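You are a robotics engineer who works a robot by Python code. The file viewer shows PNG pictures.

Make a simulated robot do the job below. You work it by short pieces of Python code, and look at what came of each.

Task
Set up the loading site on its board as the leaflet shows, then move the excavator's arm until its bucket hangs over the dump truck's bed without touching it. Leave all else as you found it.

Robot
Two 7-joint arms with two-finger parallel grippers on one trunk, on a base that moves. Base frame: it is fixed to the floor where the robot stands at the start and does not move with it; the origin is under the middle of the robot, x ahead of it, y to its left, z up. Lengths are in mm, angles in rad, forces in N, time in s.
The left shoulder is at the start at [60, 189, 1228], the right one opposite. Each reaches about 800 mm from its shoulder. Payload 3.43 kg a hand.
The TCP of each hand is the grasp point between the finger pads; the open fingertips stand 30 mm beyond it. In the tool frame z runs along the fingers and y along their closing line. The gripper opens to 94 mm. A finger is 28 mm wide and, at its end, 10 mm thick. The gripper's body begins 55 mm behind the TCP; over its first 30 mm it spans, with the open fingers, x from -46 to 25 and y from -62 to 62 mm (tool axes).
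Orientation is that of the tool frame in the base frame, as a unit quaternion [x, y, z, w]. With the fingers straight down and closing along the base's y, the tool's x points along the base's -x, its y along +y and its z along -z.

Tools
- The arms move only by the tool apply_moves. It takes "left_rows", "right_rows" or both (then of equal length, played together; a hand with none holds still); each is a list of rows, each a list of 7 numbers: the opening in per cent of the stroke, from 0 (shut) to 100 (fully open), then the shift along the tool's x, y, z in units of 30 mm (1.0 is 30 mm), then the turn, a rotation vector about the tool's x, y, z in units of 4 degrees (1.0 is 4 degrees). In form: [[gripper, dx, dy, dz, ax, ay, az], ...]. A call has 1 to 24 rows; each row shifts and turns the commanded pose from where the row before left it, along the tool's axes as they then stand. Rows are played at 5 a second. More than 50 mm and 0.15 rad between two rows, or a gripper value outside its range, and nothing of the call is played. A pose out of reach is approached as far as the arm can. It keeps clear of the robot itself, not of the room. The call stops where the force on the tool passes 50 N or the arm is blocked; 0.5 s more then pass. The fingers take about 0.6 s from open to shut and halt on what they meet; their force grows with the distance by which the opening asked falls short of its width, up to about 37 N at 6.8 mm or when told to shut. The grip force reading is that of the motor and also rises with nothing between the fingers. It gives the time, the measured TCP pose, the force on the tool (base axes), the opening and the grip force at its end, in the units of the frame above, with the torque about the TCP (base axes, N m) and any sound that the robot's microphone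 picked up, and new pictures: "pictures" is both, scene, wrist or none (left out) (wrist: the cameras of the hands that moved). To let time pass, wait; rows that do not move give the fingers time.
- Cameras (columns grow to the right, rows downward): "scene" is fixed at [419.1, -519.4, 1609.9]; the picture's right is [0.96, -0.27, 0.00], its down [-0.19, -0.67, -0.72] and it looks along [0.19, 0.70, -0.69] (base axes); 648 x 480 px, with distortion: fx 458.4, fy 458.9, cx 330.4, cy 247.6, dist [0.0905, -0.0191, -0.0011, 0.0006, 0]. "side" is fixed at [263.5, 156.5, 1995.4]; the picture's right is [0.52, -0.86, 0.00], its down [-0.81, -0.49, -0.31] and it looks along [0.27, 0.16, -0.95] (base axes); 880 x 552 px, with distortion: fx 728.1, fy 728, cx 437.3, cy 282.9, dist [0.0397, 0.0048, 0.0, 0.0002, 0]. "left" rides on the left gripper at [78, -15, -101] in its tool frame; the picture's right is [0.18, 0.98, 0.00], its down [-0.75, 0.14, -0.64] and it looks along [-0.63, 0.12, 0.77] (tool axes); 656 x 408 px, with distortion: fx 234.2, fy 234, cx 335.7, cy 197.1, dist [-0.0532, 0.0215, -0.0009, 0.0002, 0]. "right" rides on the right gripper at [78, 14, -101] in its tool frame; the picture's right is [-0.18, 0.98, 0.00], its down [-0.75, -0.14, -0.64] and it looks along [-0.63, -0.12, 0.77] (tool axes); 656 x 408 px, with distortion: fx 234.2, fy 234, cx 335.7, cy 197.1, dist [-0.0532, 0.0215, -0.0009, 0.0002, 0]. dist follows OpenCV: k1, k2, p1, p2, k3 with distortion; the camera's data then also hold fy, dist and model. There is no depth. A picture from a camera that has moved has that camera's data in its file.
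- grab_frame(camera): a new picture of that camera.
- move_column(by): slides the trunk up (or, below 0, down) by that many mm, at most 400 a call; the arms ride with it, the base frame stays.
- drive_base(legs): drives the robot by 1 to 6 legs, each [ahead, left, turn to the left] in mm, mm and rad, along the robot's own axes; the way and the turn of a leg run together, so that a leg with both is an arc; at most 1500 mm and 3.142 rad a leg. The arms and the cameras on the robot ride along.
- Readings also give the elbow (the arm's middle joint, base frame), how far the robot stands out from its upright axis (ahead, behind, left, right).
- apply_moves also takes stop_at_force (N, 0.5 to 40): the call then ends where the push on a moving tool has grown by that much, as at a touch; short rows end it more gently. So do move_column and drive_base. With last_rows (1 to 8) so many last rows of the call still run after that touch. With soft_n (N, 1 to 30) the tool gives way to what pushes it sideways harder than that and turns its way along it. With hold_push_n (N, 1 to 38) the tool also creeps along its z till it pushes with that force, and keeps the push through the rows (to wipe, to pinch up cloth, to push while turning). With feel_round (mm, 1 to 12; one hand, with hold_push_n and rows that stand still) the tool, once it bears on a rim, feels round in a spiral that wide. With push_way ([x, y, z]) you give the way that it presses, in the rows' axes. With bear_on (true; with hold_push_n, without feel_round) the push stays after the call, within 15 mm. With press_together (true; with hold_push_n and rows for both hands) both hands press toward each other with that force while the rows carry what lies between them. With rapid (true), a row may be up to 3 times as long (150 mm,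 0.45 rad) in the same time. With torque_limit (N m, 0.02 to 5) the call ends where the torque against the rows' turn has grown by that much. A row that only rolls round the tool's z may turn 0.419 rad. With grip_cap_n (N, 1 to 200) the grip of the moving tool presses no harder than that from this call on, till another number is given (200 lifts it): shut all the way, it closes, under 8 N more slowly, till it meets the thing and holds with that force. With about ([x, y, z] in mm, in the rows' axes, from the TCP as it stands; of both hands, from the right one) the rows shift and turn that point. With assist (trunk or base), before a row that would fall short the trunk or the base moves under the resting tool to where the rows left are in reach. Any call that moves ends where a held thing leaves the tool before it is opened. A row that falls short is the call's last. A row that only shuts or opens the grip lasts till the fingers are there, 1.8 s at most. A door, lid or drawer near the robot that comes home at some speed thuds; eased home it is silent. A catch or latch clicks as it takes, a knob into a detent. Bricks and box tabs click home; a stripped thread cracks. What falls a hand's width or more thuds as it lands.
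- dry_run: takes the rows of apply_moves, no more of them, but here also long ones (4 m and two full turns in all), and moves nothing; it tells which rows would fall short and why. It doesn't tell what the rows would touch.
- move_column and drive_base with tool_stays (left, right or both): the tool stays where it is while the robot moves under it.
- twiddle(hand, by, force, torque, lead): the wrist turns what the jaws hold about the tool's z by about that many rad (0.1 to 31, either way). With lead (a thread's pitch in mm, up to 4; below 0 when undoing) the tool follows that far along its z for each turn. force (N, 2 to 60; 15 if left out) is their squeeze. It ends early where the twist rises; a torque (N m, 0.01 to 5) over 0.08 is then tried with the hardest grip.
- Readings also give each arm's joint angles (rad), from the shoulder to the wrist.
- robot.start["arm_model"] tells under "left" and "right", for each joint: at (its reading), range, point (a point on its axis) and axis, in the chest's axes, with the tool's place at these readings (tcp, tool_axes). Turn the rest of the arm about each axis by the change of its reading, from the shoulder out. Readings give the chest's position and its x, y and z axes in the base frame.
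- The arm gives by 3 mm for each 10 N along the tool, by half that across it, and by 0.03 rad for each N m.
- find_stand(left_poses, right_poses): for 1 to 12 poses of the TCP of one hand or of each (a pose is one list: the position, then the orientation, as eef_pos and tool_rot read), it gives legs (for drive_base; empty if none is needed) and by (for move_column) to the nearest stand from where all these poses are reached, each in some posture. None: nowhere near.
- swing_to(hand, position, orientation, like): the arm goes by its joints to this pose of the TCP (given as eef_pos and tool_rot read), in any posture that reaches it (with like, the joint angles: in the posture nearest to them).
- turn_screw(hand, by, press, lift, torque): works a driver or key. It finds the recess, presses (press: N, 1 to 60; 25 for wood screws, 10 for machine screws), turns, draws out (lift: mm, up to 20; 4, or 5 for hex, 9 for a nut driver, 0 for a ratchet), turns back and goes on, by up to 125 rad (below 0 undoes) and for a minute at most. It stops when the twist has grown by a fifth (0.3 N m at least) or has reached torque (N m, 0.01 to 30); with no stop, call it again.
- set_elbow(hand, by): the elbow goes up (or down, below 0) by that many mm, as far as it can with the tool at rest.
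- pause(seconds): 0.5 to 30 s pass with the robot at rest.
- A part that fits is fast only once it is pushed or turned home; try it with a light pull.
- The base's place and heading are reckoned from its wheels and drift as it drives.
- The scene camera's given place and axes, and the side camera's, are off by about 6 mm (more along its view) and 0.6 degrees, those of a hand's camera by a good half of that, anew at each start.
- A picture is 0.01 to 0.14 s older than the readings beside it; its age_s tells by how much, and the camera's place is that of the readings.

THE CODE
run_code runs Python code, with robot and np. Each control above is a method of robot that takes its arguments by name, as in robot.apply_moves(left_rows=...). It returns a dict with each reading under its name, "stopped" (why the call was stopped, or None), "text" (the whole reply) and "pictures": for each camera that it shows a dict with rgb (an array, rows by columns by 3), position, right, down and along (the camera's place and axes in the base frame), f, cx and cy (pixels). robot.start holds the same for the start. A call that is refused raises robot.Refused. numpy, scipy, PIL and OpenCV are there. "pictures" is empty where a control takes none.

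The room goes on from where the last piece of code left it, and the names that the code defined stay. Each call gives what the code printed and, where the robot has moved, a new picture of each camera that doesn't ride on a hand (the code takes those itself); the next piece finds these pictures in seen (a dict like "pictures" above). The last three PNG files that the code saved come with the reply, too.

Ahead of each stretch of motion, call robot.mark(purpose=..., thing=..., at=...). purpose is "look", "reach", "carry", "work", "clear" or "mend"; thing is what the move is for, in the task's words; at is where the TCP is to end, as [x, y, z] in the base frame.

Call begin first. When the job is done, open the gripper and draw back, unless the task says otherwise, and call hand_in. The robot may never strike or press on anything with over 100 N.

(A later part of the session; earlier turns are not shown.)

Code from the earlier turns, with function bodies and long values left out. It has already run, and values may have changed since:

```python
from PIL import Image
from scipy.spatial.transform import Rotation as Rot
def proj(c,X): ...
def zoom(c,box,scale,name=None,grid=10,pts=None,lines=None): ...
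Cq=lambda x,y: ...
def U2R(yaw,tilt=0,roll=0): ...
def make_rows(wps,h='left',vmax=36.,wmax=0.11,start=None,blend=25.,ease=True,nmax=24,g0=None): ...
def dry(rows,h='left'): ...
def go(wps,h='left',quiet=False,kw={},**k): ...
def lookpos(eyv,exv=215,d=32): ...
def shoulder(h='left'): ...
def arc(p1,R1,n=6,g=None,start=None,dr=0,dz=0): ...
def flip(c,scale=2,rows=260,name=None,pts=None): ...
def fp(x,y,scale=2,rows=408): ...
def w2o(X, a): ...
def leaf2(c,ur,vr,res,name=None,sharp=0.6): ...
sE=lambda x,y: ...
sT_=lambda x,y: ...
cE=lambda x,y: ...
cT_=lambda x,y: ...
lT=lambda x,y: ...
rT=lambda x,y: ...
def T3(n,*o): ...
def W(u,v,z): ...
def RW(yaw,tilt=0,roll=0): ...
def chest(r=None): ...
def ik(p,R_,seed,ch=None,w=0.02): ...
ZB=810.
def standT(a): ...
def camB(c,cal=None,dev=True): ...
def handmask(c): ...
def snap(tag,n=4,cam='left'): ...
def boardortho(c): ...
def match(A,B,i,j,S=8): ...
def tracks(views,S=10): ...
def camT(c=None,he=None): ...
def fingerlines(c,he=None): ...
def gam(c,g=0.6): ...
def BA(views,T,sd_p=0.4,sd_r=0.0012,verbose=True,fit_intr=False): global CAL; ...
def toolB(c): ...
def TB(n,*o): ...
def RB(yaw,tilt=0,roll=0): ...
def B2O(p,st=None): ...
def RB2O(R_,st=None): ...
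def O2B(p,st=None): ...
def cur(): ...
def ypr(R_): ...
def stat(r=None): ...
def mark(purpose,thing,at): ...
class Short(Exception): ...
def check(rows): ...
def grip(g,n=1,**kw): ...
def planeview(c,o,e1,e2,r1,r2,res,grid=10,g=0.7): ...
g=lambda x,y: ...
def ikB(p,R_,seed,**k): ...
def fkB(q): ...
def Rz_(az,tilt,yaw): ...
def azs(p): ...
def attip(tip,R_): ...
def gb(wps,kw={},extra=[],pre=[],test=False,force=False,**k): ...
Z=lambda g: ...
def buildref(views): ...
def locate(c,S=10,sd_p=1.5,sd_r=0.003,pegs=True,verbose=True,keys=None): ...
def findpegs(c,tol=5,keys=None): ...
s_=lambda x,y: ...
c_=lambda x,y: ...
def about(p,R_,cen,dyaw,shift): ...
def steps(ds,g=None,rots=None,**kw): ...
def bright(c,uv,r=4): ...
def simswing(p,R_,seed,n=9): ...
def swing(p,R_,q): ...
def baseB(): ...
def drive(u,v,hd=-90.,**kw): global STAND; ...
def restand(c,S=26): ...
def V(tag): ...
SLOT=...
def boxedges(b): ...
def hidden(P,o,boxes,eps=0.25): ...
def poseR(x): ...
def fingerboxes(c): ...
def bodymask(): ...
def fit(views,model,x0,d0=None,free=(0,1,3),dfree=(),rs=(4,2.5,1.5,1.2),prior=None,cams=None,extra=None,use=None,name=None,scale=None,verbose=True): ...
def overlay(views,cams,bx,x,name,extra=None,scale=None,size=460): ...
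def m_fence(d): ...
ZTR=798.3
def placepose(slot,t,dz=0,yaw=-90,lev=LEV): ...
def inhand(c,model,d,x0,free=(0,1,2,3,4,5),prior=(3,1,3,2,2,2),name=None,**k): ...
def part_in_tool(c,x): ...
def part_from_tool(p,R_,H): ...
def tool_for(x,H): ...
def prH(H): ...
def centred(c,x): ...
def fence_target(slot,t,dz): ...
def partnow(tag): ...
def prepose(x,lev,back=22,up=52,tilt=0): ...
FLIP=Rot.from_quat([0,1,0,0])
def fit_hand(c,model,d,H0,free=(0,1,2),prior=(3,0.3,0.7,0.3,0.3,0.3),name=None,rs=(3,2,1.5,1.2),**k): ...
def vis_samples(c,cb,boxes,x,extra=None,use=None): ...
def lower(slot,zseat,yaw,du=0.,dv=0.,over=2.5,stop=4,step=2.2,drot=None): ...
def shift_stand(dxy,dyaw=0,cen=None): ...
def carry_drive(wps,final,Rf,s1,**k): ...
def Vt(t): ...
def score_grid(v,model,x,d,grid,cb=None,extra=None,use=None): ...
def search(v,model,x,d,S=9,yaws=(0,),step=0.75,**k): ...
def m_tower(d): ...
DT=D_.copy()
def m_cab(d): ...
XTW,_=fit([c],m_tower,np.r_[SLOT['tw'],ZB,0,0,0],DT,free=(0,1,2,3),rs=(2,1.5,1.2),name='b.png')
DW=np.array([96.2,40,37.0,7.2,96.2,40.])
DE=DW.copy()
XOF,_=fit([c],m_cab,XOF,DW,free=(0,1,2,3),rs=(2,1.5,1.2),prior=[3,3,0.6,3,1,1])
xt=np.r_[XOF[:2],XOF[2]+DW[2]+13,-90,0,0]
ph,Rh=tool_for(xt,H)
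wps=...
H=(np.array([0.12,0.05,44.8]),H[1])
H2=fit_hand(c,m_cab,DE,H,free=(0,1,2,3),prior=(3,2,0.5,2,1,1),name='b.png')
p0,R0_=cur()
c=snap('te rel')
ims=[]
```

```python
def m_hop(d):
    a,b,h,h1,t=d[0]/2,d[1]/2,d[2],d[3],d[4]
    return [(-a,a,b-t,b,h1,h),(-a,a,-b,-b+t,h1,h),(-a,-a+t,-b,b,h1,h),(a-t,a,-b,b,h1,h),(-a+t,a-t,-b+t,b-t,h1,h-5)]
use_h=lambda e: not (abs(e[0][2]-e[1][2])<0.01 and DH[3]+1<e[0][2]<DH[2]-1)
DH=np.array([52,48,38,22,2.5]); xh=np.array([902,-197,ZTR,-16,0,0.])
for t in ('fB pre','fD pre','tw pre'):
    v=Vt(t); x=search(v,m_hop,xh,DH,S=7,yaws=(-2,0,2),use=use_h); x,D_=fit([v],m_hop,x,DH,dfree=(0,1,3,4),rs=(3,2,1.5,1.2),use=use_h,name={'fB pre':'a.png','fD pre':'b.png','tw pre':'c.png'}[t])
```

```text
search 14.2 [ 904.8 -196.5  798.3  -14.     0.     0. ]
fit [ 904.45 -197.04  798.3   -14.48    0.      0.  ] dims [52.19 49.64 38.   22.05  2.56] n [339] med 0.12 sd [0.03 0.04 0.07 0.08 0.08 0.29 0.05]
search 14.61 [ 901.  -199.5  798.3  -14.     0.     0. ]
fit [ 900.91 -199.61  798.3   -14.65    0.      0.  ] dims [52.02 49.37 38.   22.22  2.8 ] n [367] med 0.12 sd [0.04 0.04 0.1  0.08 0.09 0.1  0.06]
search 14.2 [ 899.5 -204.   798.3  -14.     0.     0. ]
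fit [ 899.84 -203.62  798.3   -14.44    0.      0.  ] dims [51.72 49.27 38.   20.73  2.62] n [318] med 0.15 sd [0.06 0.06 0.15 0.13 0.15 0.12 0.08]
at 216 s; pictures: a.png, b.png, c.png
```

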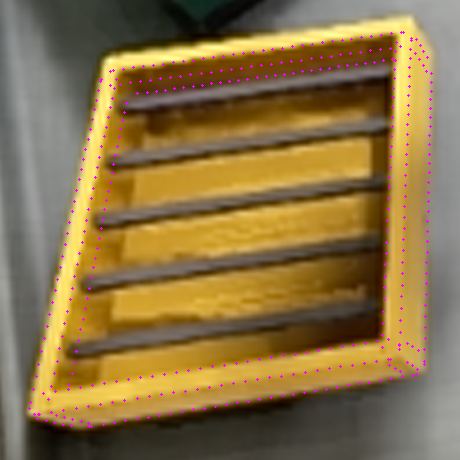

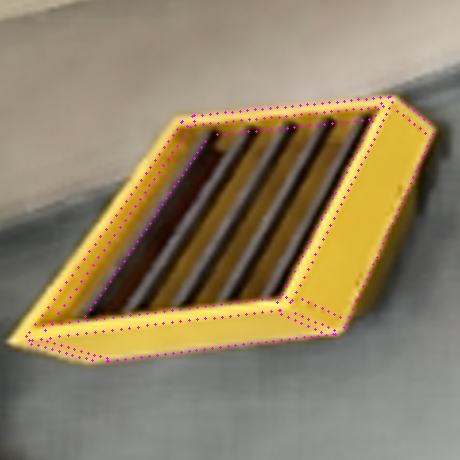

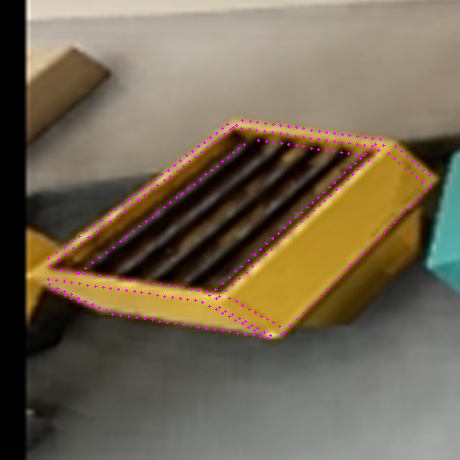

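```python
DH=np.array([52,49.4,38,22,2.6]); xh=np.array([902,-197.5,ZTR,-14.5,0,0.])
pp,pg,Rg=prepose(xh,48,back=14,up=56)
mark('reach','yellow hopper',pg)
p0,R0_=cur()
r=gb([(p0+[-2,-20,30],R0_,62),(np.array([903,-100,936.]),Rz_(0,3,-62),70),(pp+[0,20,24],RB(-22),76),(pp,Rg,76)],vmax=32,wmax=0.14,blend=12)
c=snap('ho pre')
x=search(c,m_hop,xh,DH,S=7,yaws=(-2,0,2),use=use_h)
xh,D_=fit([c],m_hop,x,DH,dfree=(0,1,3,4),rs=(2,1.5,1.2),use=use_h,name='b.png')
flip(c,2.2,260,'a.png')
```

```text
t 219.0 stop None | B [ 888.8 -194.8  902.3] ypr [-14.31   0.18   0.15] | F [-0.9  0.2  0.5] M [-0.03 -0.    0.  ] | open 72.4 gf 0.1 | q [ 1.4   0.95  0.23  1.13 -0.    0.83 -0.07]
    rows 12 miss [ 0.3 -0.8  0. ] [ 0.1  -0.21  0.19]
search 16.3 [ 901.  -198.5  798.3  -14.5    0.     0. ]
fit [ 900.94 -198.12  798.3   -14.4     0.      0.  ] dims [52.18 49.46 38.   22.58  2.72] n [284] med 0.11 sd [0.04 0.04 0.09 0.1  0.08 0.22 0.05]
at 219 s; pictures: scene, side, b.png, a.png
```

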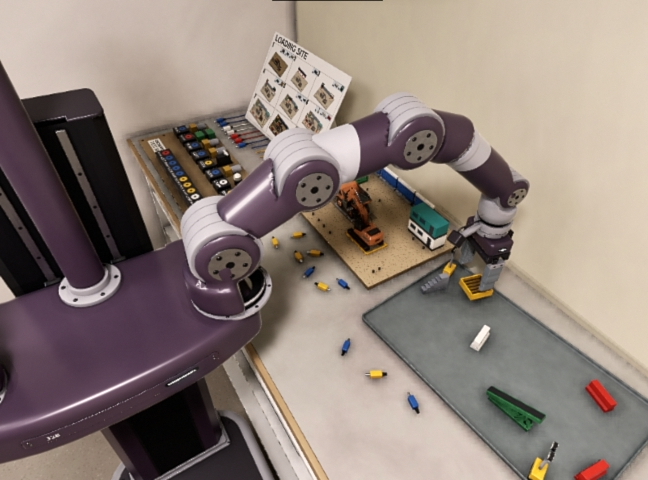

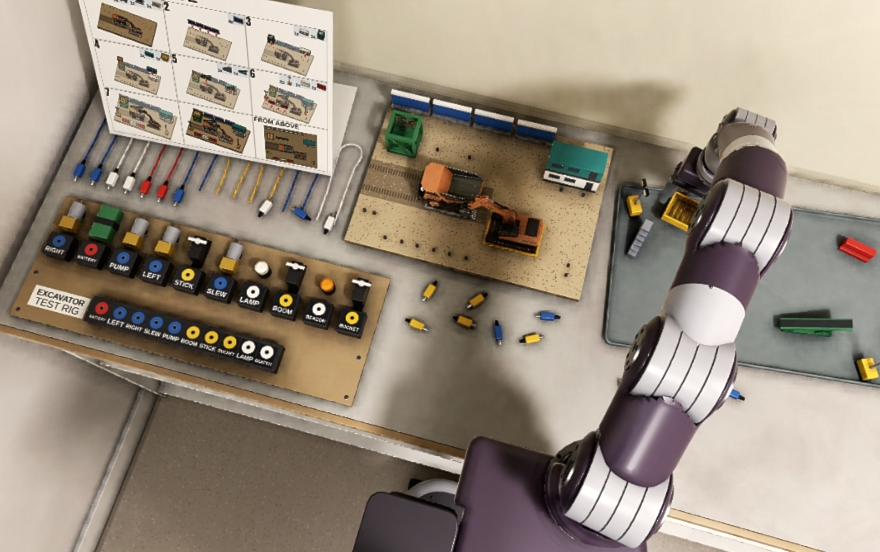

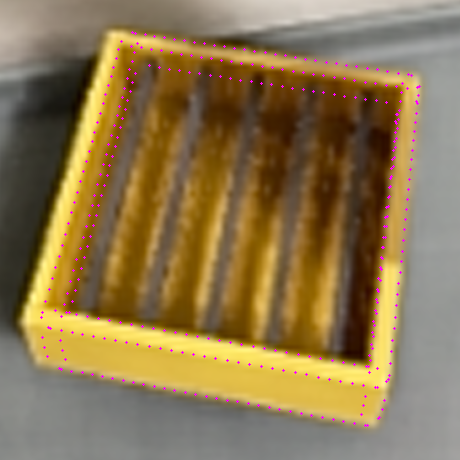

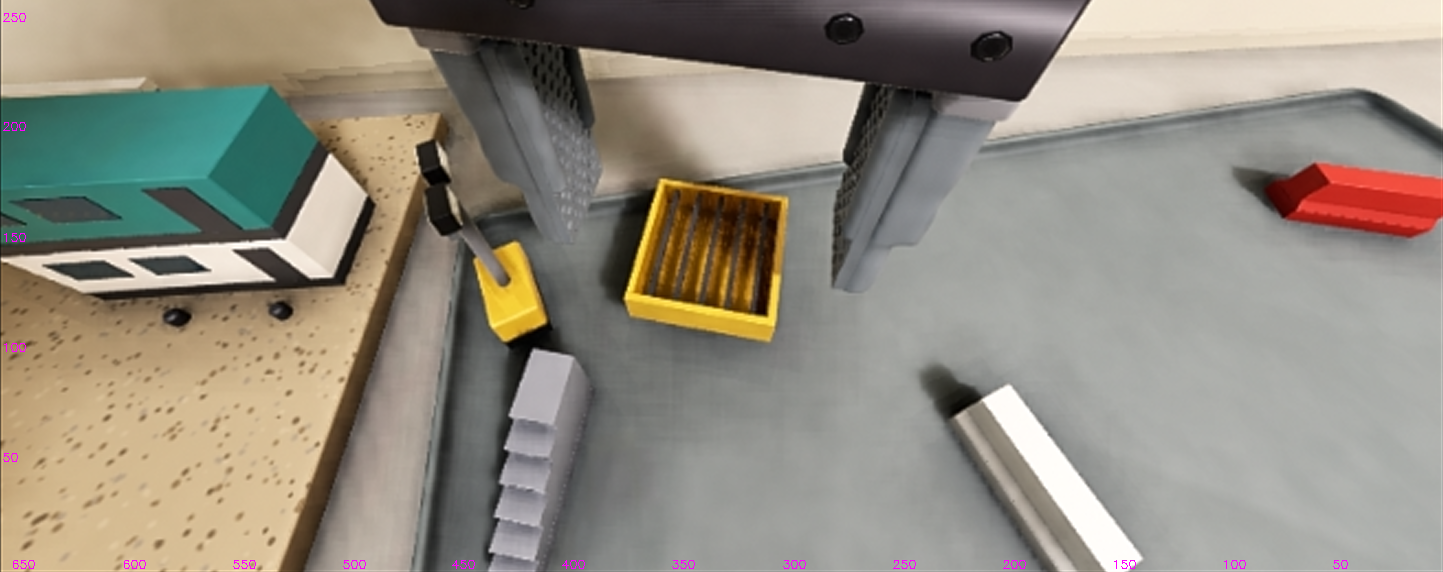

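```python
locate(c)
def m_stack(d): return [(-48.1,48.1,-20,20,0,7.2),(-48.1,48.1,-20,20,7.2,37),(-48.1+d[0],48.1+d[0],-20+d[1],20+d[1],37+d[2],44.2+d[2]),(-48.1+d[0],48.1+d[0],-20+d[1],20+d[1],44.2+d[2],74+d[2])]
x,d=fit([c],m_stack,np.r_[XOF[:2],ZB+0.2,90,0,0],[0,0,0.],free=(0,1,3),dfree=(0,1,2),rs=(2.5,1.5,1.2),name='c.png')
xh,D_=fit([c],m_hop,xh,DH,dfree=(0,1,3,4),rs=(2,1.5,1.2),use=use_h); DH=D_.copy()
_,pg,Rg=prepose(xh,48)
r=gb([(pg+[0,0,32],Rg,72),(pg,Rg,66)],vmax=26,blend=10,kw=dict(stop_at_force=8))
c=snap('ho at')
x=search(c,m_hop,xh,DH,S=4,use=use_h)
x,D_=fit([c],m_hop,x,DH,dfree=(0,1,3,4),rs=(2,1.5,1.2),use=use_h,name='b.png')
H0=part_in_tool(c,x); prH(H0)
flip(c,2.2,260,'a.png')
```

```text
locate ho pre patches 32 pegs 2 med 0.09 inl 32 dev [ 0.17 -0.25 -0.7 ] [ 0.04 -0.08 -0.16] -> tool [ 889.08 -195.23  901.75] [-14.48   0.24   0.2 ]
fit [926.89   1.81 810.2   89.89   0.     0.  ] dims [ 2.45 -1.83 -0.88] n [446] med 0.17 sd [0.04 0.05 0.06 0.27 0.21 0.26]
fit [ 901.   -198.49  798.3   -14.58    0.      0.  ] dims [52.03 49.28 38.   22.68  2.71] n [284] med 0.11 sd [0.04 0.04 0.09 0.1  0.08 0.22 0.05]
t 221.7 stop None | B [ 902.6 -197.8  846.7] ypr [-14.46  -0.26   0.29] | F [ 0.6 -0.6 -0.1] M [-0.02  0.02 -0.03] | open 61.7 gf 0.2 | q [ 1.4   1.14  0.21  0.98 -0.    0.82 -0.07]
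    rows 3 miss [1.6 0.7 0.4] [0.35 0.17 0.12]
search 13.85 [ 902.3 -198.   798.3  -14.6    0.     0. ]
fit [ 902.74 -197.86  798.3   -14.51    0.      0.  ] dims [52.71 49.9  38.   22.3   2.64] n [300] med 0.12 sd [0.03 0.03 0.07 0.08 0.06 0.14 0.04]
in tool [-0.34 -0.28 48.38] [ 0.29 -0.26  0.05]
at 222 s; pictures: scene, side, c.png, b.png, a.png
```

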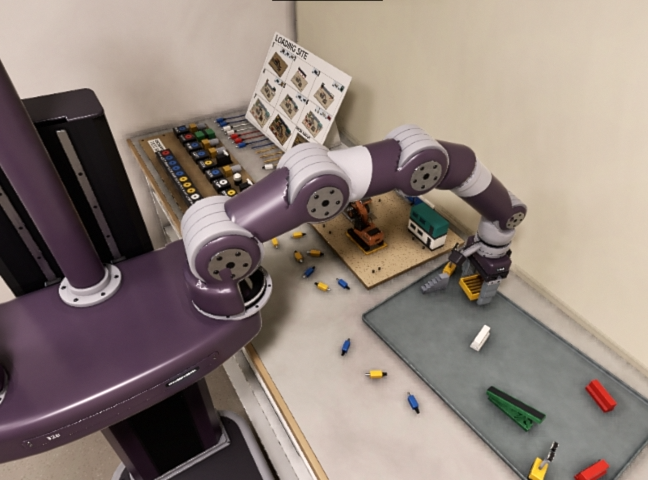

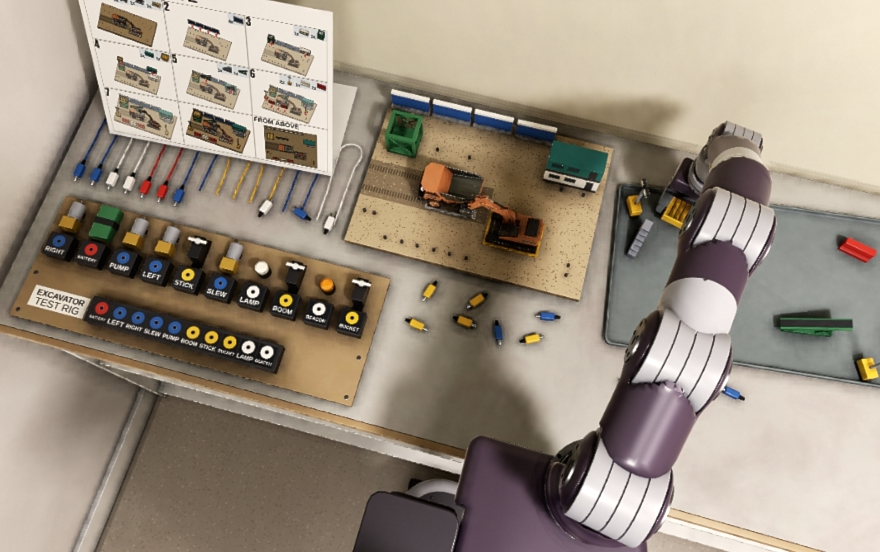

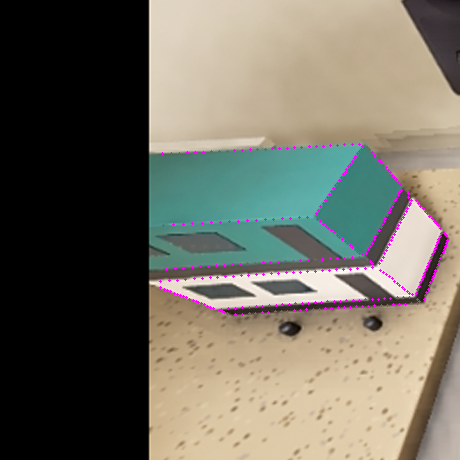

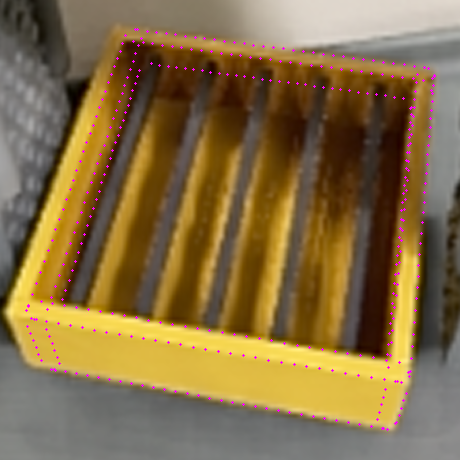

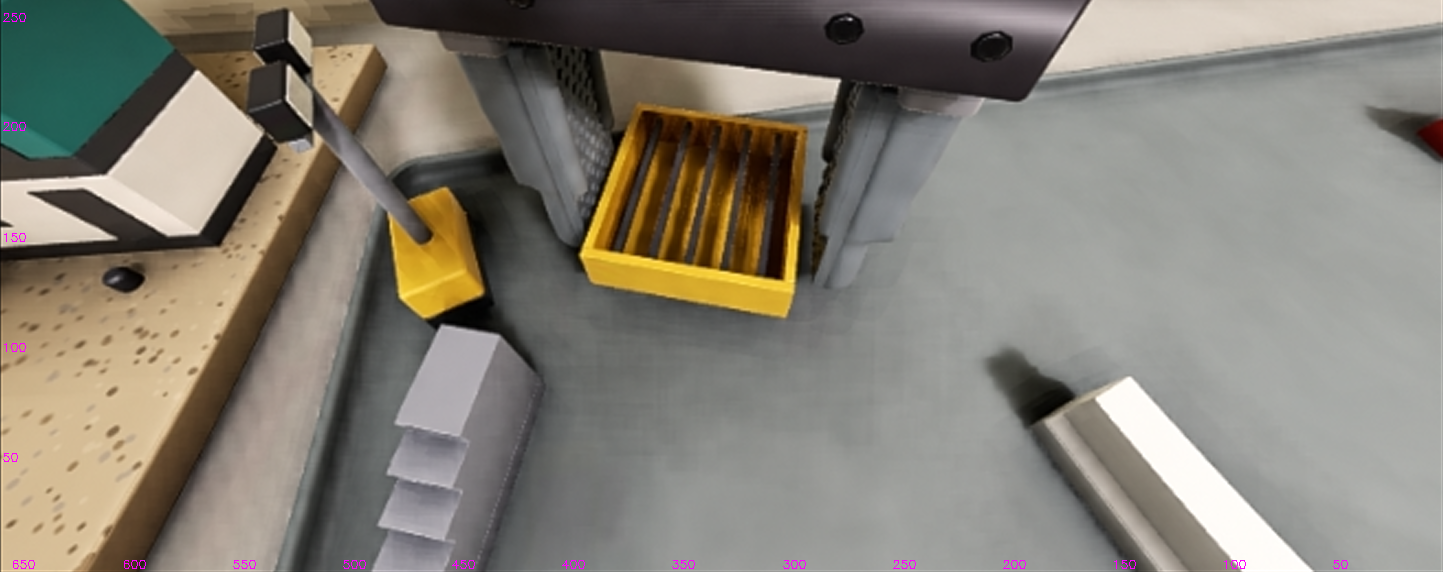

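```python
r=grip(0,grip_cap_n=12)
c=snap('ho held')
for hh in (38,40,42,44):
    D0=DH.copy(); sc_=(114.8-(hh-38))/114.8; D0[:2]=np.array([52.71,49.9])*sc_; D0[2]=hh; D0[3]=hh-15.7*sc_; DH=D0
    x,D_=fit([c],m_hop,np.r_[902.7,-197.9,ZTR,-14.5,0,0],D0,dfree=(0,1,3,4),rs=(2,1.5,1.2),use=use_h)
    xs_,_=fit([Vt('fB pre')],m_hop,np.r_[904.4-0.3*(hh-38),-197+0.5*(hh-38),ZTR,-14.5,0,0],D0,dfree=(0,1),rs=(3,2,1.5,1.2),use=use_h)
    xs_,_=fit([Vt('wc pre')],m_hop,np.r_[901-1.7*(hh-38),-198,ZTR,-14.5,0,0],D0,rs=(3,2,1.5,1.2),use=use_h)
    print()
```

```text
t 223.1 stop None | B [ 902.  -197.7  845.7] ypr [-14.39  -0.25  -0.23] | F [ 0.7 -0.2  0.4] M [-0.02 -0.    0.02] | open 51.6 gf 10.9 | q [ 1.4   1.14  0.21  0.98  0.    0.82 -0.08]
fit [ 902.85 -197.4   798.3   -14.5     0.      0.  ] dims [52.74 50.76 38.   18.71  2.54] n [269] med 0.18 sd [0.07 0.04 0.1  0.13 0.12 0.22 0.07]
fit [ 904.44 -197.    798.3   -14.5     0.      0.  ] dims [52.33 49.68 38.   22.3   2.71] n [340] med 0.14 sd [0.03 0.04 0.07 0.06 0.07]
fit [ 901.45 -194.86  798.3   -13.62    0.      0.  ] dims [52.71 49.9  38.   22.3   2.71] n [62] med 0.13 sd [0.28 0.24 0.96]

fit [ 902.03 -197.48  798.3   -14.53    0.      0.  ] dims [50.93 50.07 40.   24.6   2.65] n [235] med 0.19 sd [0.05 0.03 0.1  0.11 0.1  2.33 0.06]
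fit [ 903.83 -196.2   798.3   -14.51    0.      0.  ] dims [51.78 49.14 40.   24.57  2.71] n [340] med 0.14 sd [0.03 0.04 0.07 0.06 0.07]
fit [ 898.3  -195.66  798.3   -13.55    0.      0.  ] dims [51.79 49.03 40.   24.57  2.71] n [60] med 0.14 sd [0.28 0.24 0.97]

fit [ 901.82 -197.62  798.3   -14.72    0.      0.  ] dims [50.58 48.74 42.   26.85  2.39] n [204] med 0.17 sd [0.09 0.04 0.13 0.18 0.09 2.33 0.06]
fit [ 903.22 -195.39  798.3   -14.51    0.      0.  ] dims [51.24 48.61 42.   26.85  2.71] n [338] med 0.15 sd [0.03 0.04 0.07 0.06 0.07]
fit [ 895.15 -196.45  798.3   -13.52    0.      0.  ] dims [50.87 48.16 42.   26.85  2.71] n [60] med 0.14 sd [0.26 0.24 0.96]

fit [ 902.43 -198.05  798.3   -14.83    0.      0.  ] dims [48.97 47.8  44.   30.75  2.31] n [212] med 0.18 sd [0.1  0.05 0.13 0.21 0.09 0.32 0.06]
fit [ 902.61 -194.6   798.3   -14.52    0.      0.  ] dims [50.7  48.07 44.   29.12  2.71] n [339] med 0.16 sd [0.03 0.04 0.08 0.06 0.07]
fit [ 891.94 -197.3   798.3   -13.67    0.      0.  ] dims [49.96 47.29 44.   29.12  2.71] n [61] med 0.14 sd [0.25 0.22 0.94]
at 223 s; pictures: scene, side
```

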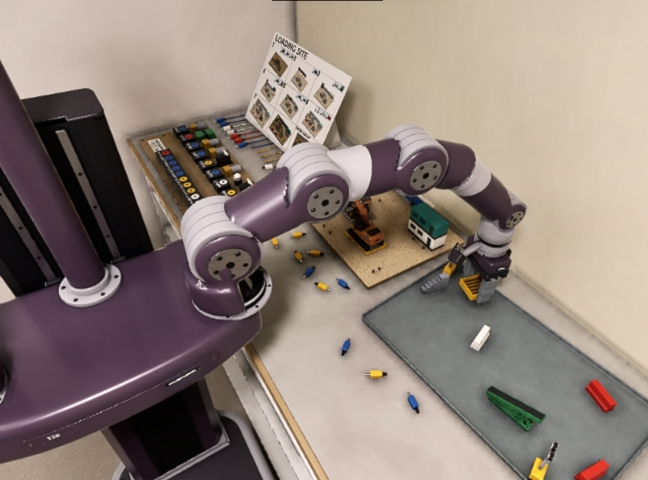

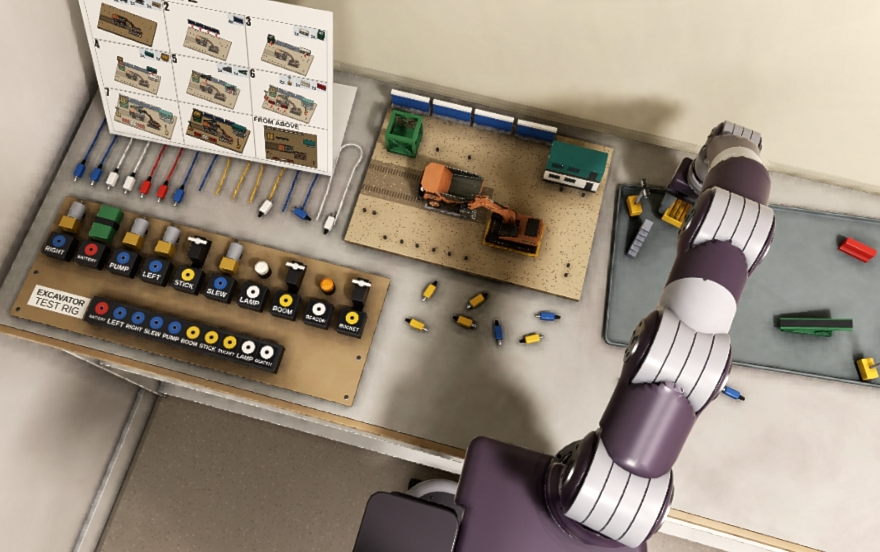

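```python
ims=[zoom(gam(Vt(t),0.8),(270,100,420,230),4.6,grid=0)[::-1,::-1] for t in ('ho at','ho held')]
Image.fromarray(np.hstack(ims)).save('a.png')
DH=np.array([52.2,49.4,39,23.3,2.7])
H=fit_hand(c,m_hop,DH,H0,free=(0,1,2,3,4,5),prior=(3,2,3,2,5,5),name='b.png',use=use_h,rs=(4,3,2,1.5,1.2))
```

```text
fit [-0.82 -0.31 -0.62  0.28 -0.12  1.15] dims [52.2 49.4 39.  23.3  2.7] n [271] med 0.14 sd [0.13 0.2  0.13 0.13 0.13 0.3 ]
in tool [ 0.47 -0.6  49.  ] [-0.86 -0.37 -0.23]
at 223 s; pictures: a.png, b.png
```

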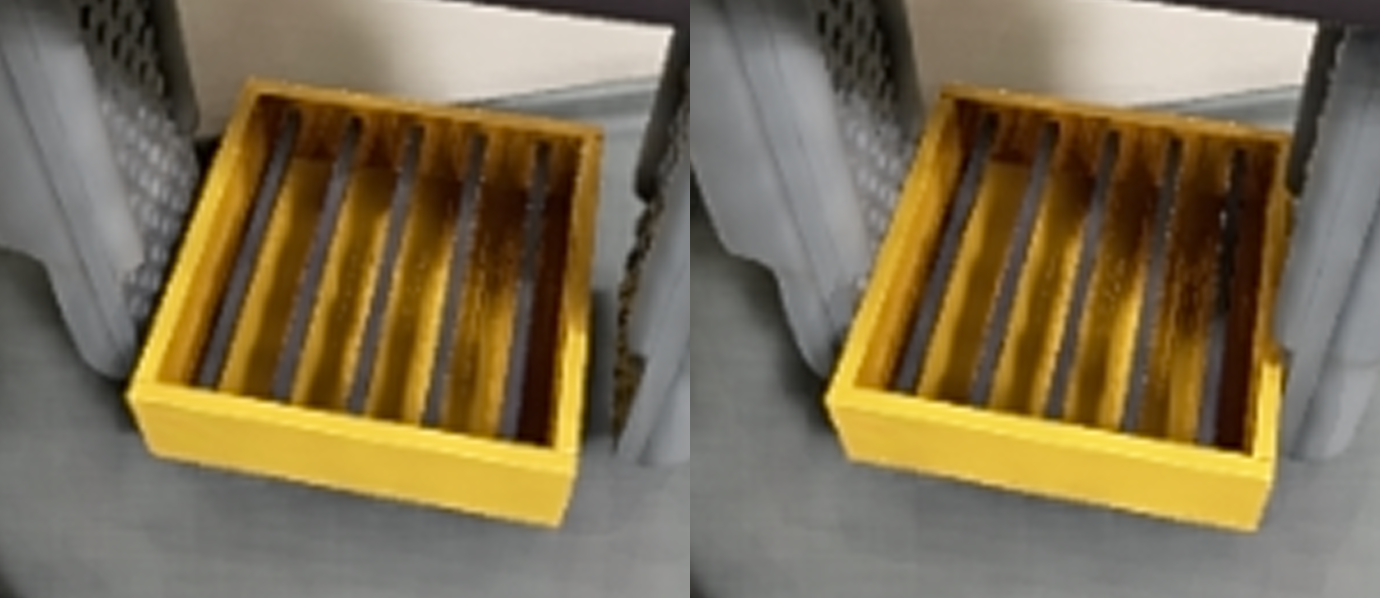

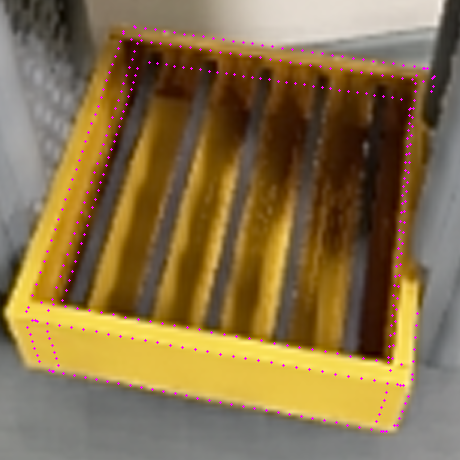

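```python
xt=np.r_[XTW[:2],ZB+57.4-DH[3]+26,0,0,0]; ph,Rh=tool_for(xt,H); print(ph.round(1),ypr(Rh))
mark('carry','yellow hopper',ph)
p0,R0_=cur()
r=gb([(p0+[-1,-2,30],R0_,0)],vmax=22,blend=8)
c=snap('ho lifted')
H2=fit_hand(c,m_hop,DH,H,free=(0,1,2,3,4,5),prior=(3,2,3,2,5,5),name='b.png',use=use_h,rs=(3,2,1.5,1.2))
ims=[zoom(gam(Vt(t),0.8),(270,100,420,230),4.6,grid=0)[::-1,::-1] for t in ('ho held','ho lifted')]
Image.fromarray(np.hstack(ims)).save('a.png')
```

```text
[916.8 309.6 919.1] [-0.24 -0.37 -0.86]
t 224.1 stop None | B [ 900.5 -199.9  876.3] ypr [-14.36  -0.24  -0.14] | F [-0.   0.3 -1. ] M [ 0.04 -0.04  0.03] | open 51.6 gf 11.0 | q [ 1.4   1.06  0.21  1.02  0.    0.86 -0.07]
    rows 3 miss [-0.5 -0.3  0.6] [ 0.08 -0.03  0.03]
fit [-0.03 -0.04 -0.09 -0.05  0.08 -0.08] dims [52.2 49.4 39.  23.3  2.7] n [276] med 0.15 sd [0.13 0.19 0.13 0.12 0.13 0.29]
in tool [ 0.5  -0.63 49.09] [-0.78 -0.29 -0.19]
at 224 s; pictures: scene, side, b.png, a.png
```

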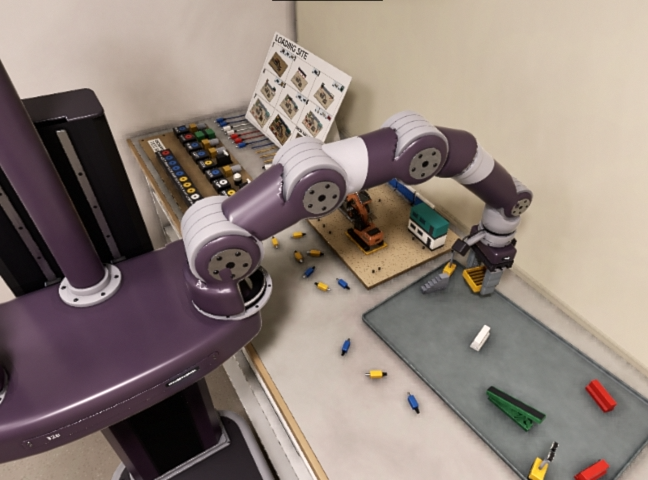

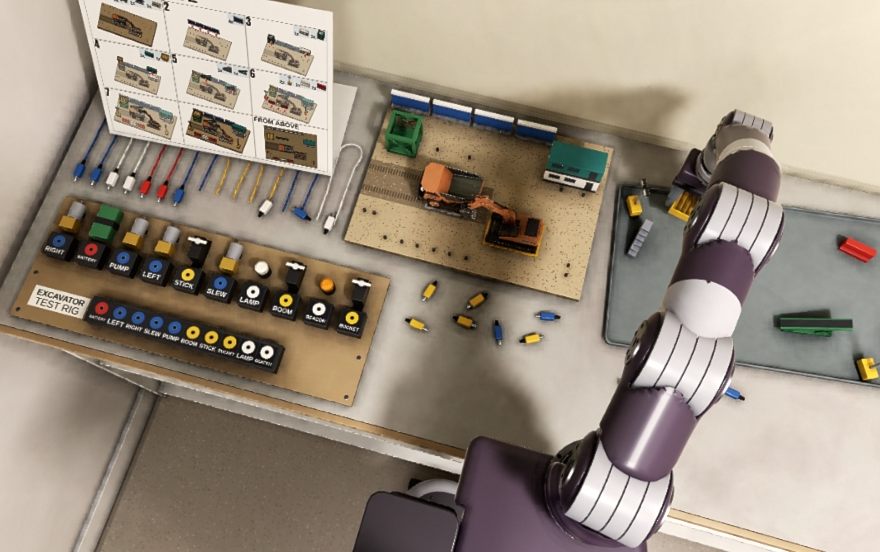

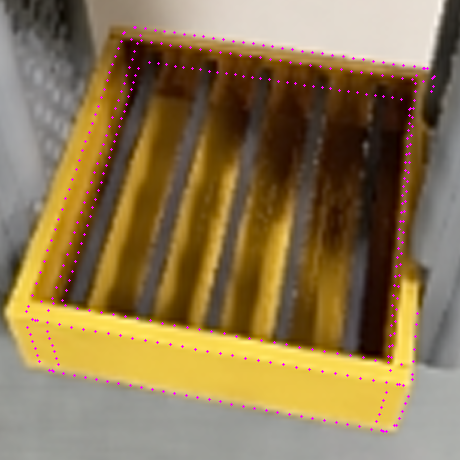

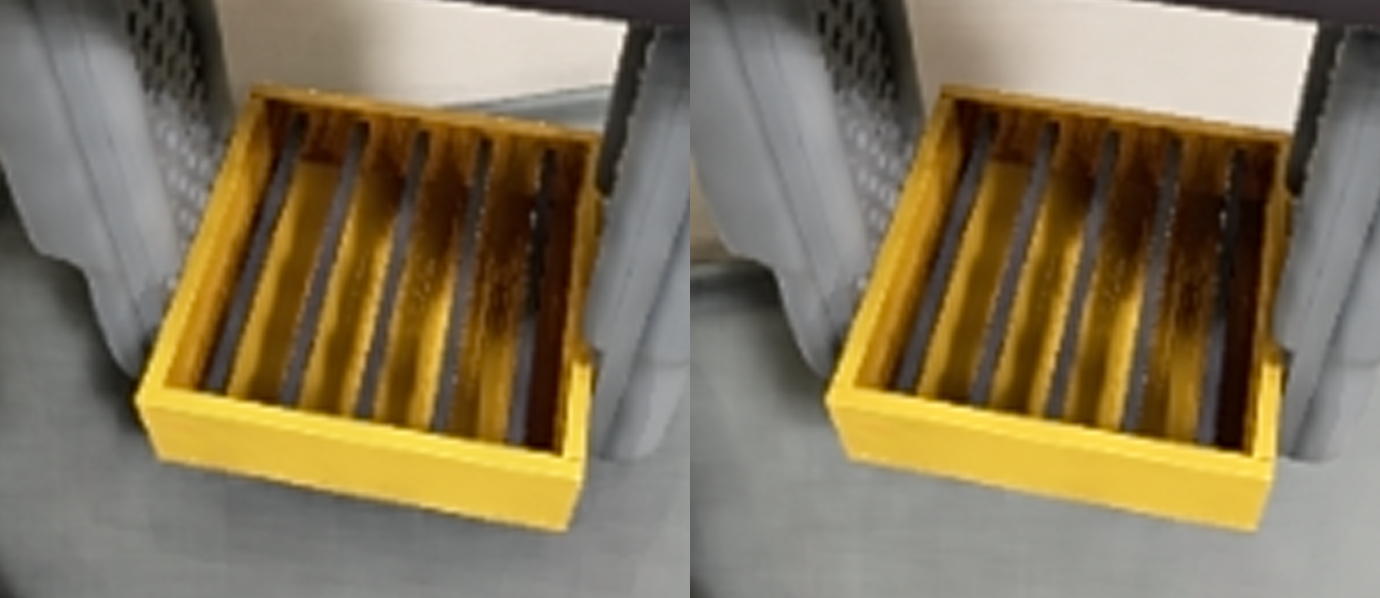

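```python
H=H2
r=carry_drive([(np.array([895,-192,942.]),RB(-12),0)],[894,303,951],RB(0),(385,222),g=0)
c=snap('ho high'); restand(c); locate(c)
H=fit_hand(c,m_hop,DH,H,free=(0,1,2,3,4,5),prior=(3,2,3,2,5,5),name='b.png',use=use_h,rs=(3,2,1.5,1.2))
flip(c,2.2,260,'a.png')
```

```text
before the drive at [894.7 -29.8 951. ]
t 226.2 stop None | B [895.3 -27.1 951.7] ypr [-0.89  0.16 -0.01] | F [-0.7  0.6 -0.5] M [-0.01 -0.01  0.03] | open 51.6 gf 10.8 | q [ 1.73  0.88  0.2   1.12  0.    0.94 -0.17]
    rows 9 miss [0.6 2.6 0.7] [-0.01 -0.16 -0.19]
t 228.8 stop None | B [893.1 309.6 952.7] ypr [-0.42  0.07  0.11] | F [ 0.  -0.3  0.3] M [-0.    0.02 -0.03] | open 51.6 gf 11.2 | q [ 1.72  0.87  0.2   1.12 -0.    0.94 -0.16]
base [191.9 287.  -89.7] shoulder [ 383.4  229.4 1143.7] stand 10
restand 77 inl 77 shift [-2.8  0.5] -0.17
restand 78 inl 78 shift [-0. -0.] 0.01
base [194.4 284.7 -89.6] shoulder [ 386.   227.6 1143.7]
locate ho high patches 78 pegs 2 med 0.06 inl 76 dev [-0.28 -0.17 -0.44] [ 0.01 -0.1  -0.02] -> tool [895.36 309.01 952.37] [-0.28  0.17  0.12]
fit [-0.1   0.89  0.08  0.04  0.07 -0.01] dims [52.2 49.4 39.  23.3  2.7] n [288] med 0.18 sd [0.15 0.21 0.14 0.16 0.14 0.33]
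in tool [ 0.61  0.25 49.  ] [-0.77 -0.22 -0.23]
at 229 s; pictures: scene, side, b.png, a.png
```

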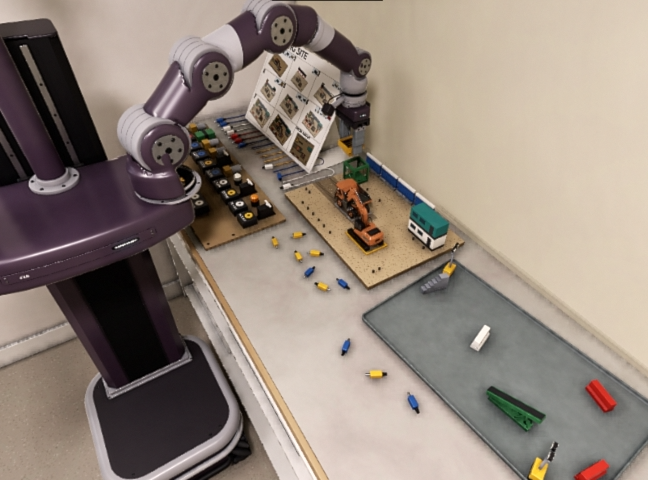

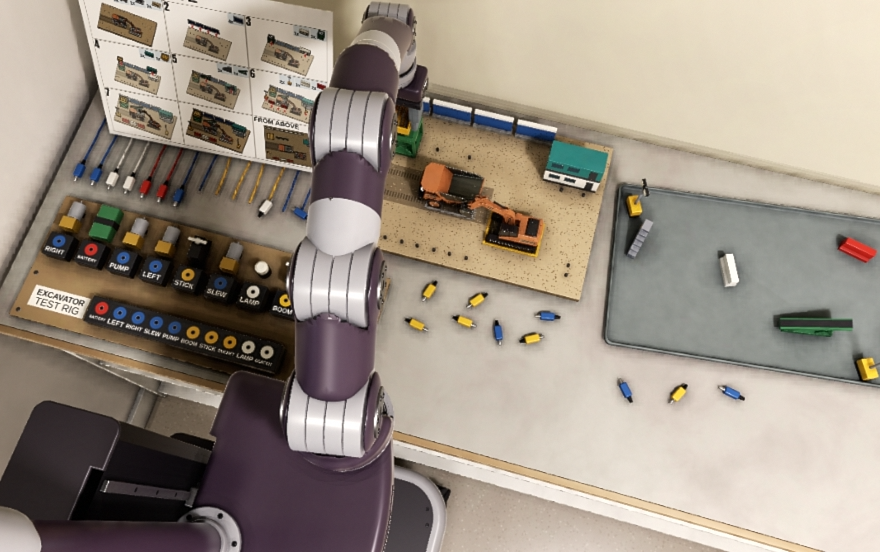

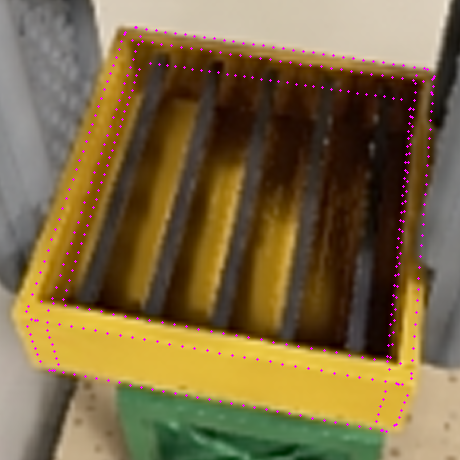

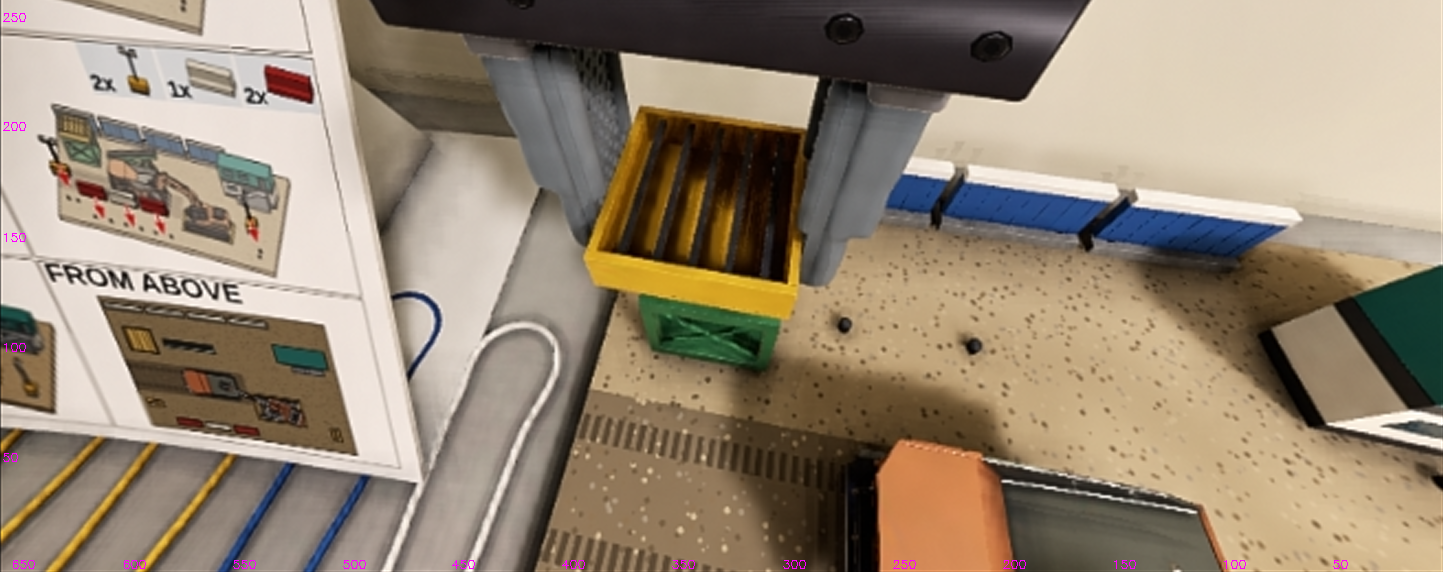

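```python
DH=np.array([52,52,39,23.3,2.6])
for t in ('ho pre','ho at','fB pre'):
    v=Vt(t); x=search(v,m_hop,np.r_[902,-197,ZTR,-14.5,0,0],DH,S=5,step=0.5,use=use_h); x,D_=fit([v],m_hop,x,DH,dfree=(0,1,3,4),rs=(1.5,1.2),use=use_h,name='a.png' if t=='ho at' else None)
H=fit_hand(c,m_hop,DH,(np.array([0.4,0,49.]),FLIP.inv()),free=(0,1,2,3,4,5),prior=(3,2,3,2,2,2),name='b.png',use=use_h,rs=(2,1.5,1.2))
```

```text
search 17.22 [ 901.  -197.   798.3  -14.5    0.     0. ]
fit [ 900.8  -197.16  798.3   -14.56    0.      0.  ] dims [51.69 51.61 39.   23.68  2.67] n [292] med 0.11 sd [0.04 0.04 0.09 0.09 0.08 0.21 0.05]
search 16.05 [ 902.5 -196.5  798.3  -14.5    0.     0. ]
fit [ 902.39 -196.53  798.3   -14.53    0.      0.  ] dims [52.21 52.13 39.   23.37  2.59] n [309] med 0.1 sd [0.03 0.02 0.06 0.07 0.05 0.13 0.04]
search 16.35 [ 904.  -198.   798.3  -14.5    0.     0. ]
fit [ 903.81 -197.91  798.3   -14.5     0.      0.  ] dims [51.92 52.01 39.   23.19  2.57] n [348] med 0.11 sd [0.03 0.03 0.07 0.07 0.06 0.27 0.04]
fit [-0.25  0.21  0.04 -0.12 -0.23  0.13] dims [52.  52.  39.  23.3  2.6] n [264] med 0.13 sd [0.12 0.18 0.12 0.12 0.12 0.26]
in tool [ 0.65  0.21 48.96] [-0.13 -0.23  0.12]
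at 229 s; pictures: a.png, b.png
```

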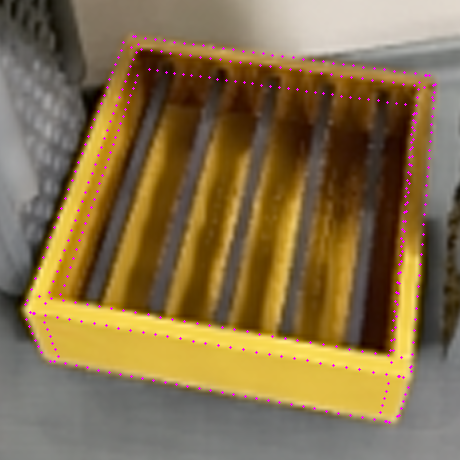

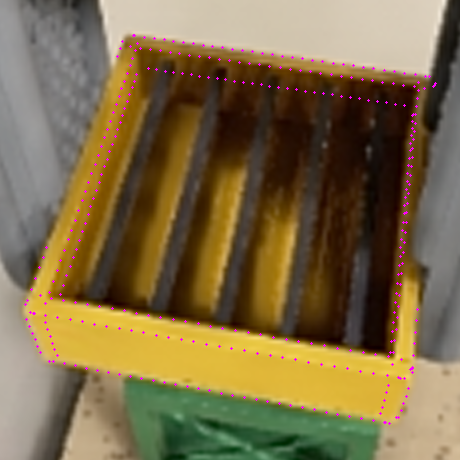

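```python
SLOT['ho']=(float(XTW[0]),float(XTW[1])); ZTT=XTW[2]+DT[1]; print(ZTT)
xt=np.r_[SLOT['ho'],ZTT+7,XTW[3],0,0]; ph,Rh=tool_for(xt,H); print(ph.round(1),ypr(Rh))
r=gb([(ph+[-4,0,10],Rh,0),(ph,Rh,0)],vmax=20,blend=8,kw=dict(stop_at_force=5))
c,x=partnow('ho hover')
H=fit_hand(c,m_hop,DH,H,free=(0,1,2,3,4,5),prior=(3,2,3,2,2,2),name='b.png',use=use_h,rs=(2,1.5,1.2))
print(part_from_tool(*toolB(c),H).round(2),XTW.round(2))
flip(c,2.2,260,'a.png')
```

```text
867.6404295025803
[916.9 308.1 923.6] [ 0.4  -0.23 -0.13]
t 230.7 stop None | B [917.  307.3 924.9] ypr [0.2  0.03 0.16] | F [ 0.4 -0.4 -1.1] M [0.01 0.03 0.02] | open 51.6 gf 10.6 | q [ 1.72  1.03  0.13  1.02 -0.    0.96 -0.15]
    rows 3 miss [ 0.2 -0.8  1.3] [ 0.29 -0.26 -0.21]
locate ho hover patches 79 pegs 2 med 0.07 inl 78 dev [-1.25  0.58 -0.29] [-0.    0.    0.02] -> tool [915.78 307.91 924.61] [0.21 0.02 0.16]
   part [ 9.1515e+02  3.0824e+02  8.7564e+02  9.0000e-02 -2.6000e-01  2.9000e-01]
fit [ 0.    0.04  0.01  0.02 -0.01  0.08] dims [52.  52.  39.  23.3  2.6] n [264] med 0.14 sd [0.12 0.18 0.12 0.12 0.12 0.27]
in tool [ 0.65  0.25 48.95] [-0.22 -0.24  0.1 ]
[ 9.1515e+02  3.0829e+02  8.7565e+02  1.1000e-01 -2.7000e-01  3.7000e-01] [9.1603e+02 3.0823e+02 8.1022e+02 2.8000e-01 0.0000e+00 0.0000e+00]
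at 231 s; pictures: scene, side, b.png, a.png
```

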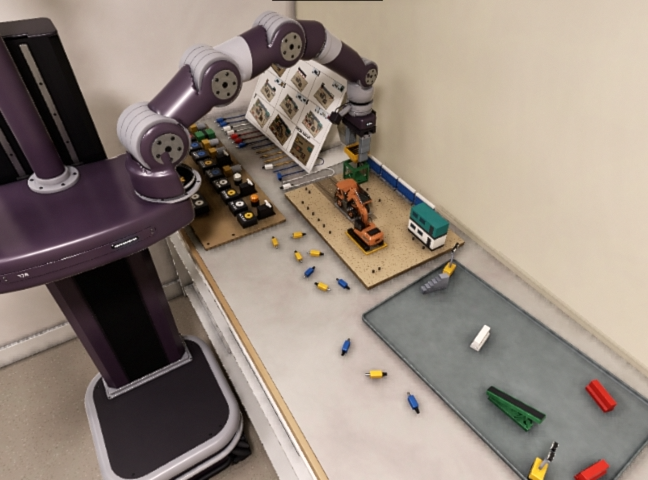

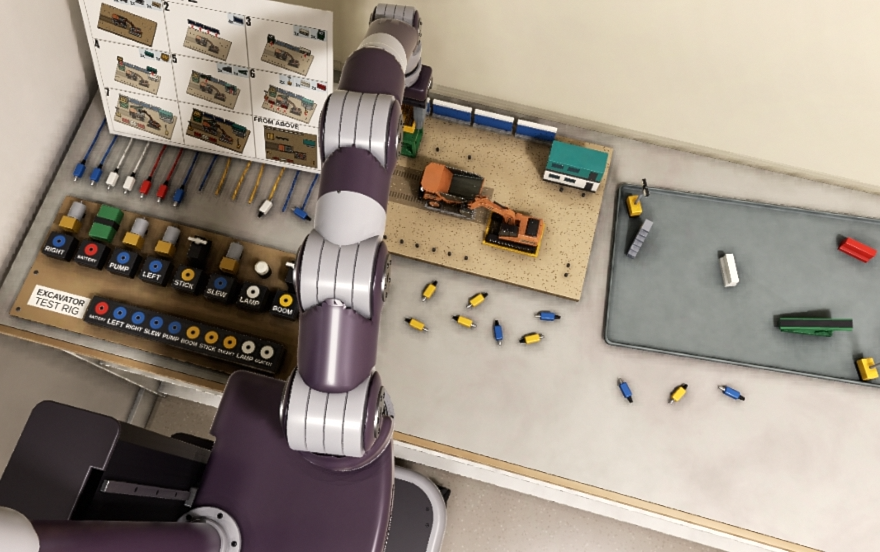

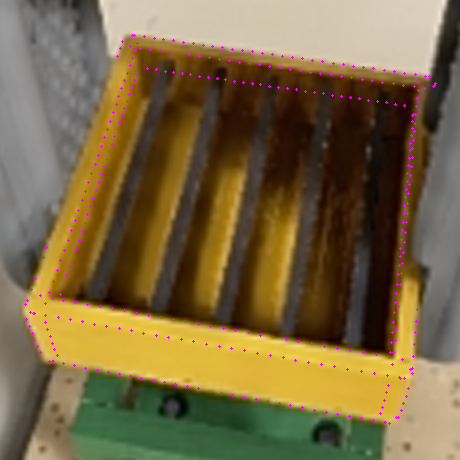

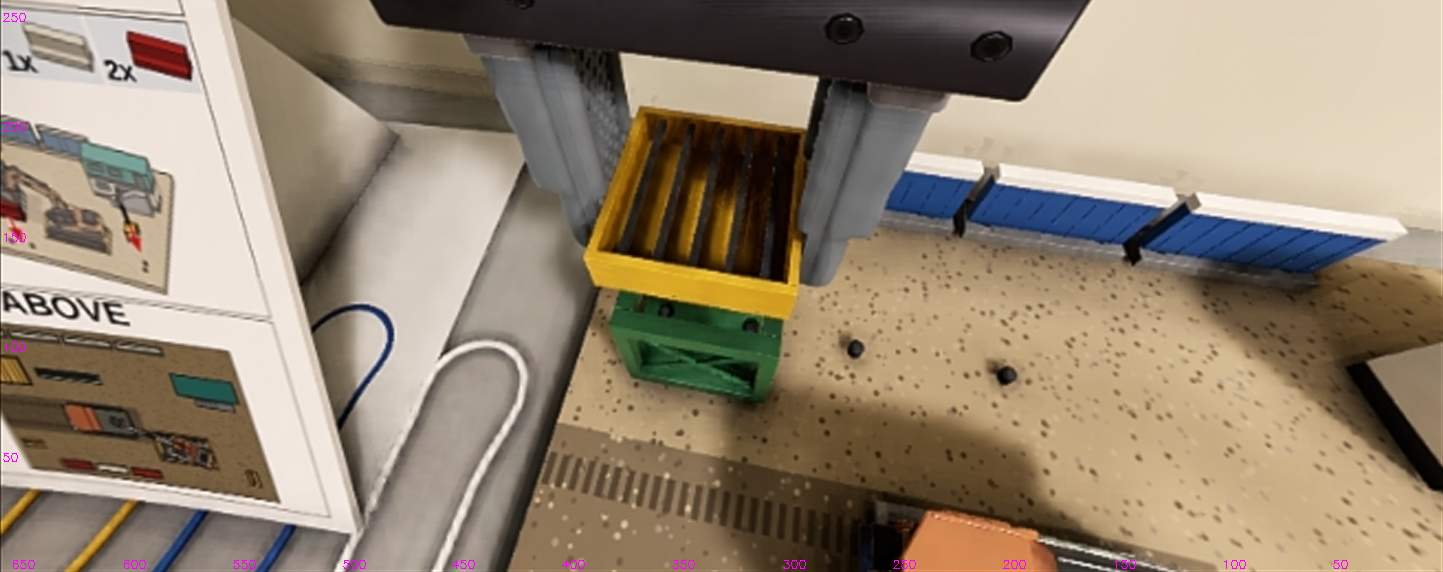

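```python
r=lower('ho',848.6,0.2,du=0.2,over=1.5,stop=4,step=3.0)
c,x=partnow('ho down')
H2=fit_hand(c,m_hop,DH,H,free=(0,1,2,3,4,5),prior=(3,2,3,2,2,2),name='b.png',use=use_h,rs=(2,1.5,1.2))
print(part_from_tool(*toolB(c),H2).round(2),XTW.round(2))
flip(c,2.2,260,'a.png')
```

```text
corr [ 1.08 -0.06  0.  ] 0.09 down 28.6
t 233.4 stop stopped in row 10 (left hand): the force on the tool changed by as much as was asked; the commanded pose now lies on the row's line, as far along as the tool got | B [919.7 307.1 899.2] ypr [ 0.38 -0.2  -0.13] | F [-1.  -0.5  1.2] M [0.   0.01 0.  ] | open 51.6 gf 10.9 | q [ 1.72  1.1   0.14  0.97  0.    0.94 -0.14]
    ["stopped in row 10 (left hand): the force on the tool changed by as much as was asked; the commanded pose now lies on the row's line, as far along as the tool got"]
locate ho down patches 74 pegs 2 med 0.07 inl 73 dev [-1.46  0.23 -0.69] [0.09 0.08 0.1 ] -> tool [918.07 307.65 898.44] [ 0.48 -0.28 -0.04]
   part [9.1718e+02 3.0785e+02 8.4949e+02 3.8000e-01 4.0000e-02 1.7000e-01]
fit [ 0.08 -0.01  0.18  0.02 -0.2   0.01] dims [52.  52.  39.  23.3  2.6] n [266] med 0.12 sd [0.12 0.18 0.11 0.12 0.12 0.26]
in tool [ 0.57  0.24 48.77] [-0.22 -0.45  0.08]
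[ 9.1726e+02  3.0785e+02  8.4967e+02  4.0000e-01 -1.7000e-01  1.8000e-01] [9.1603e+02 3.0823e+02 8.1022e+02 2.8000e-01 0.0000e+00 0.0000e+00]
at 233 s; pictures: scene, side, b.png, a.png
```

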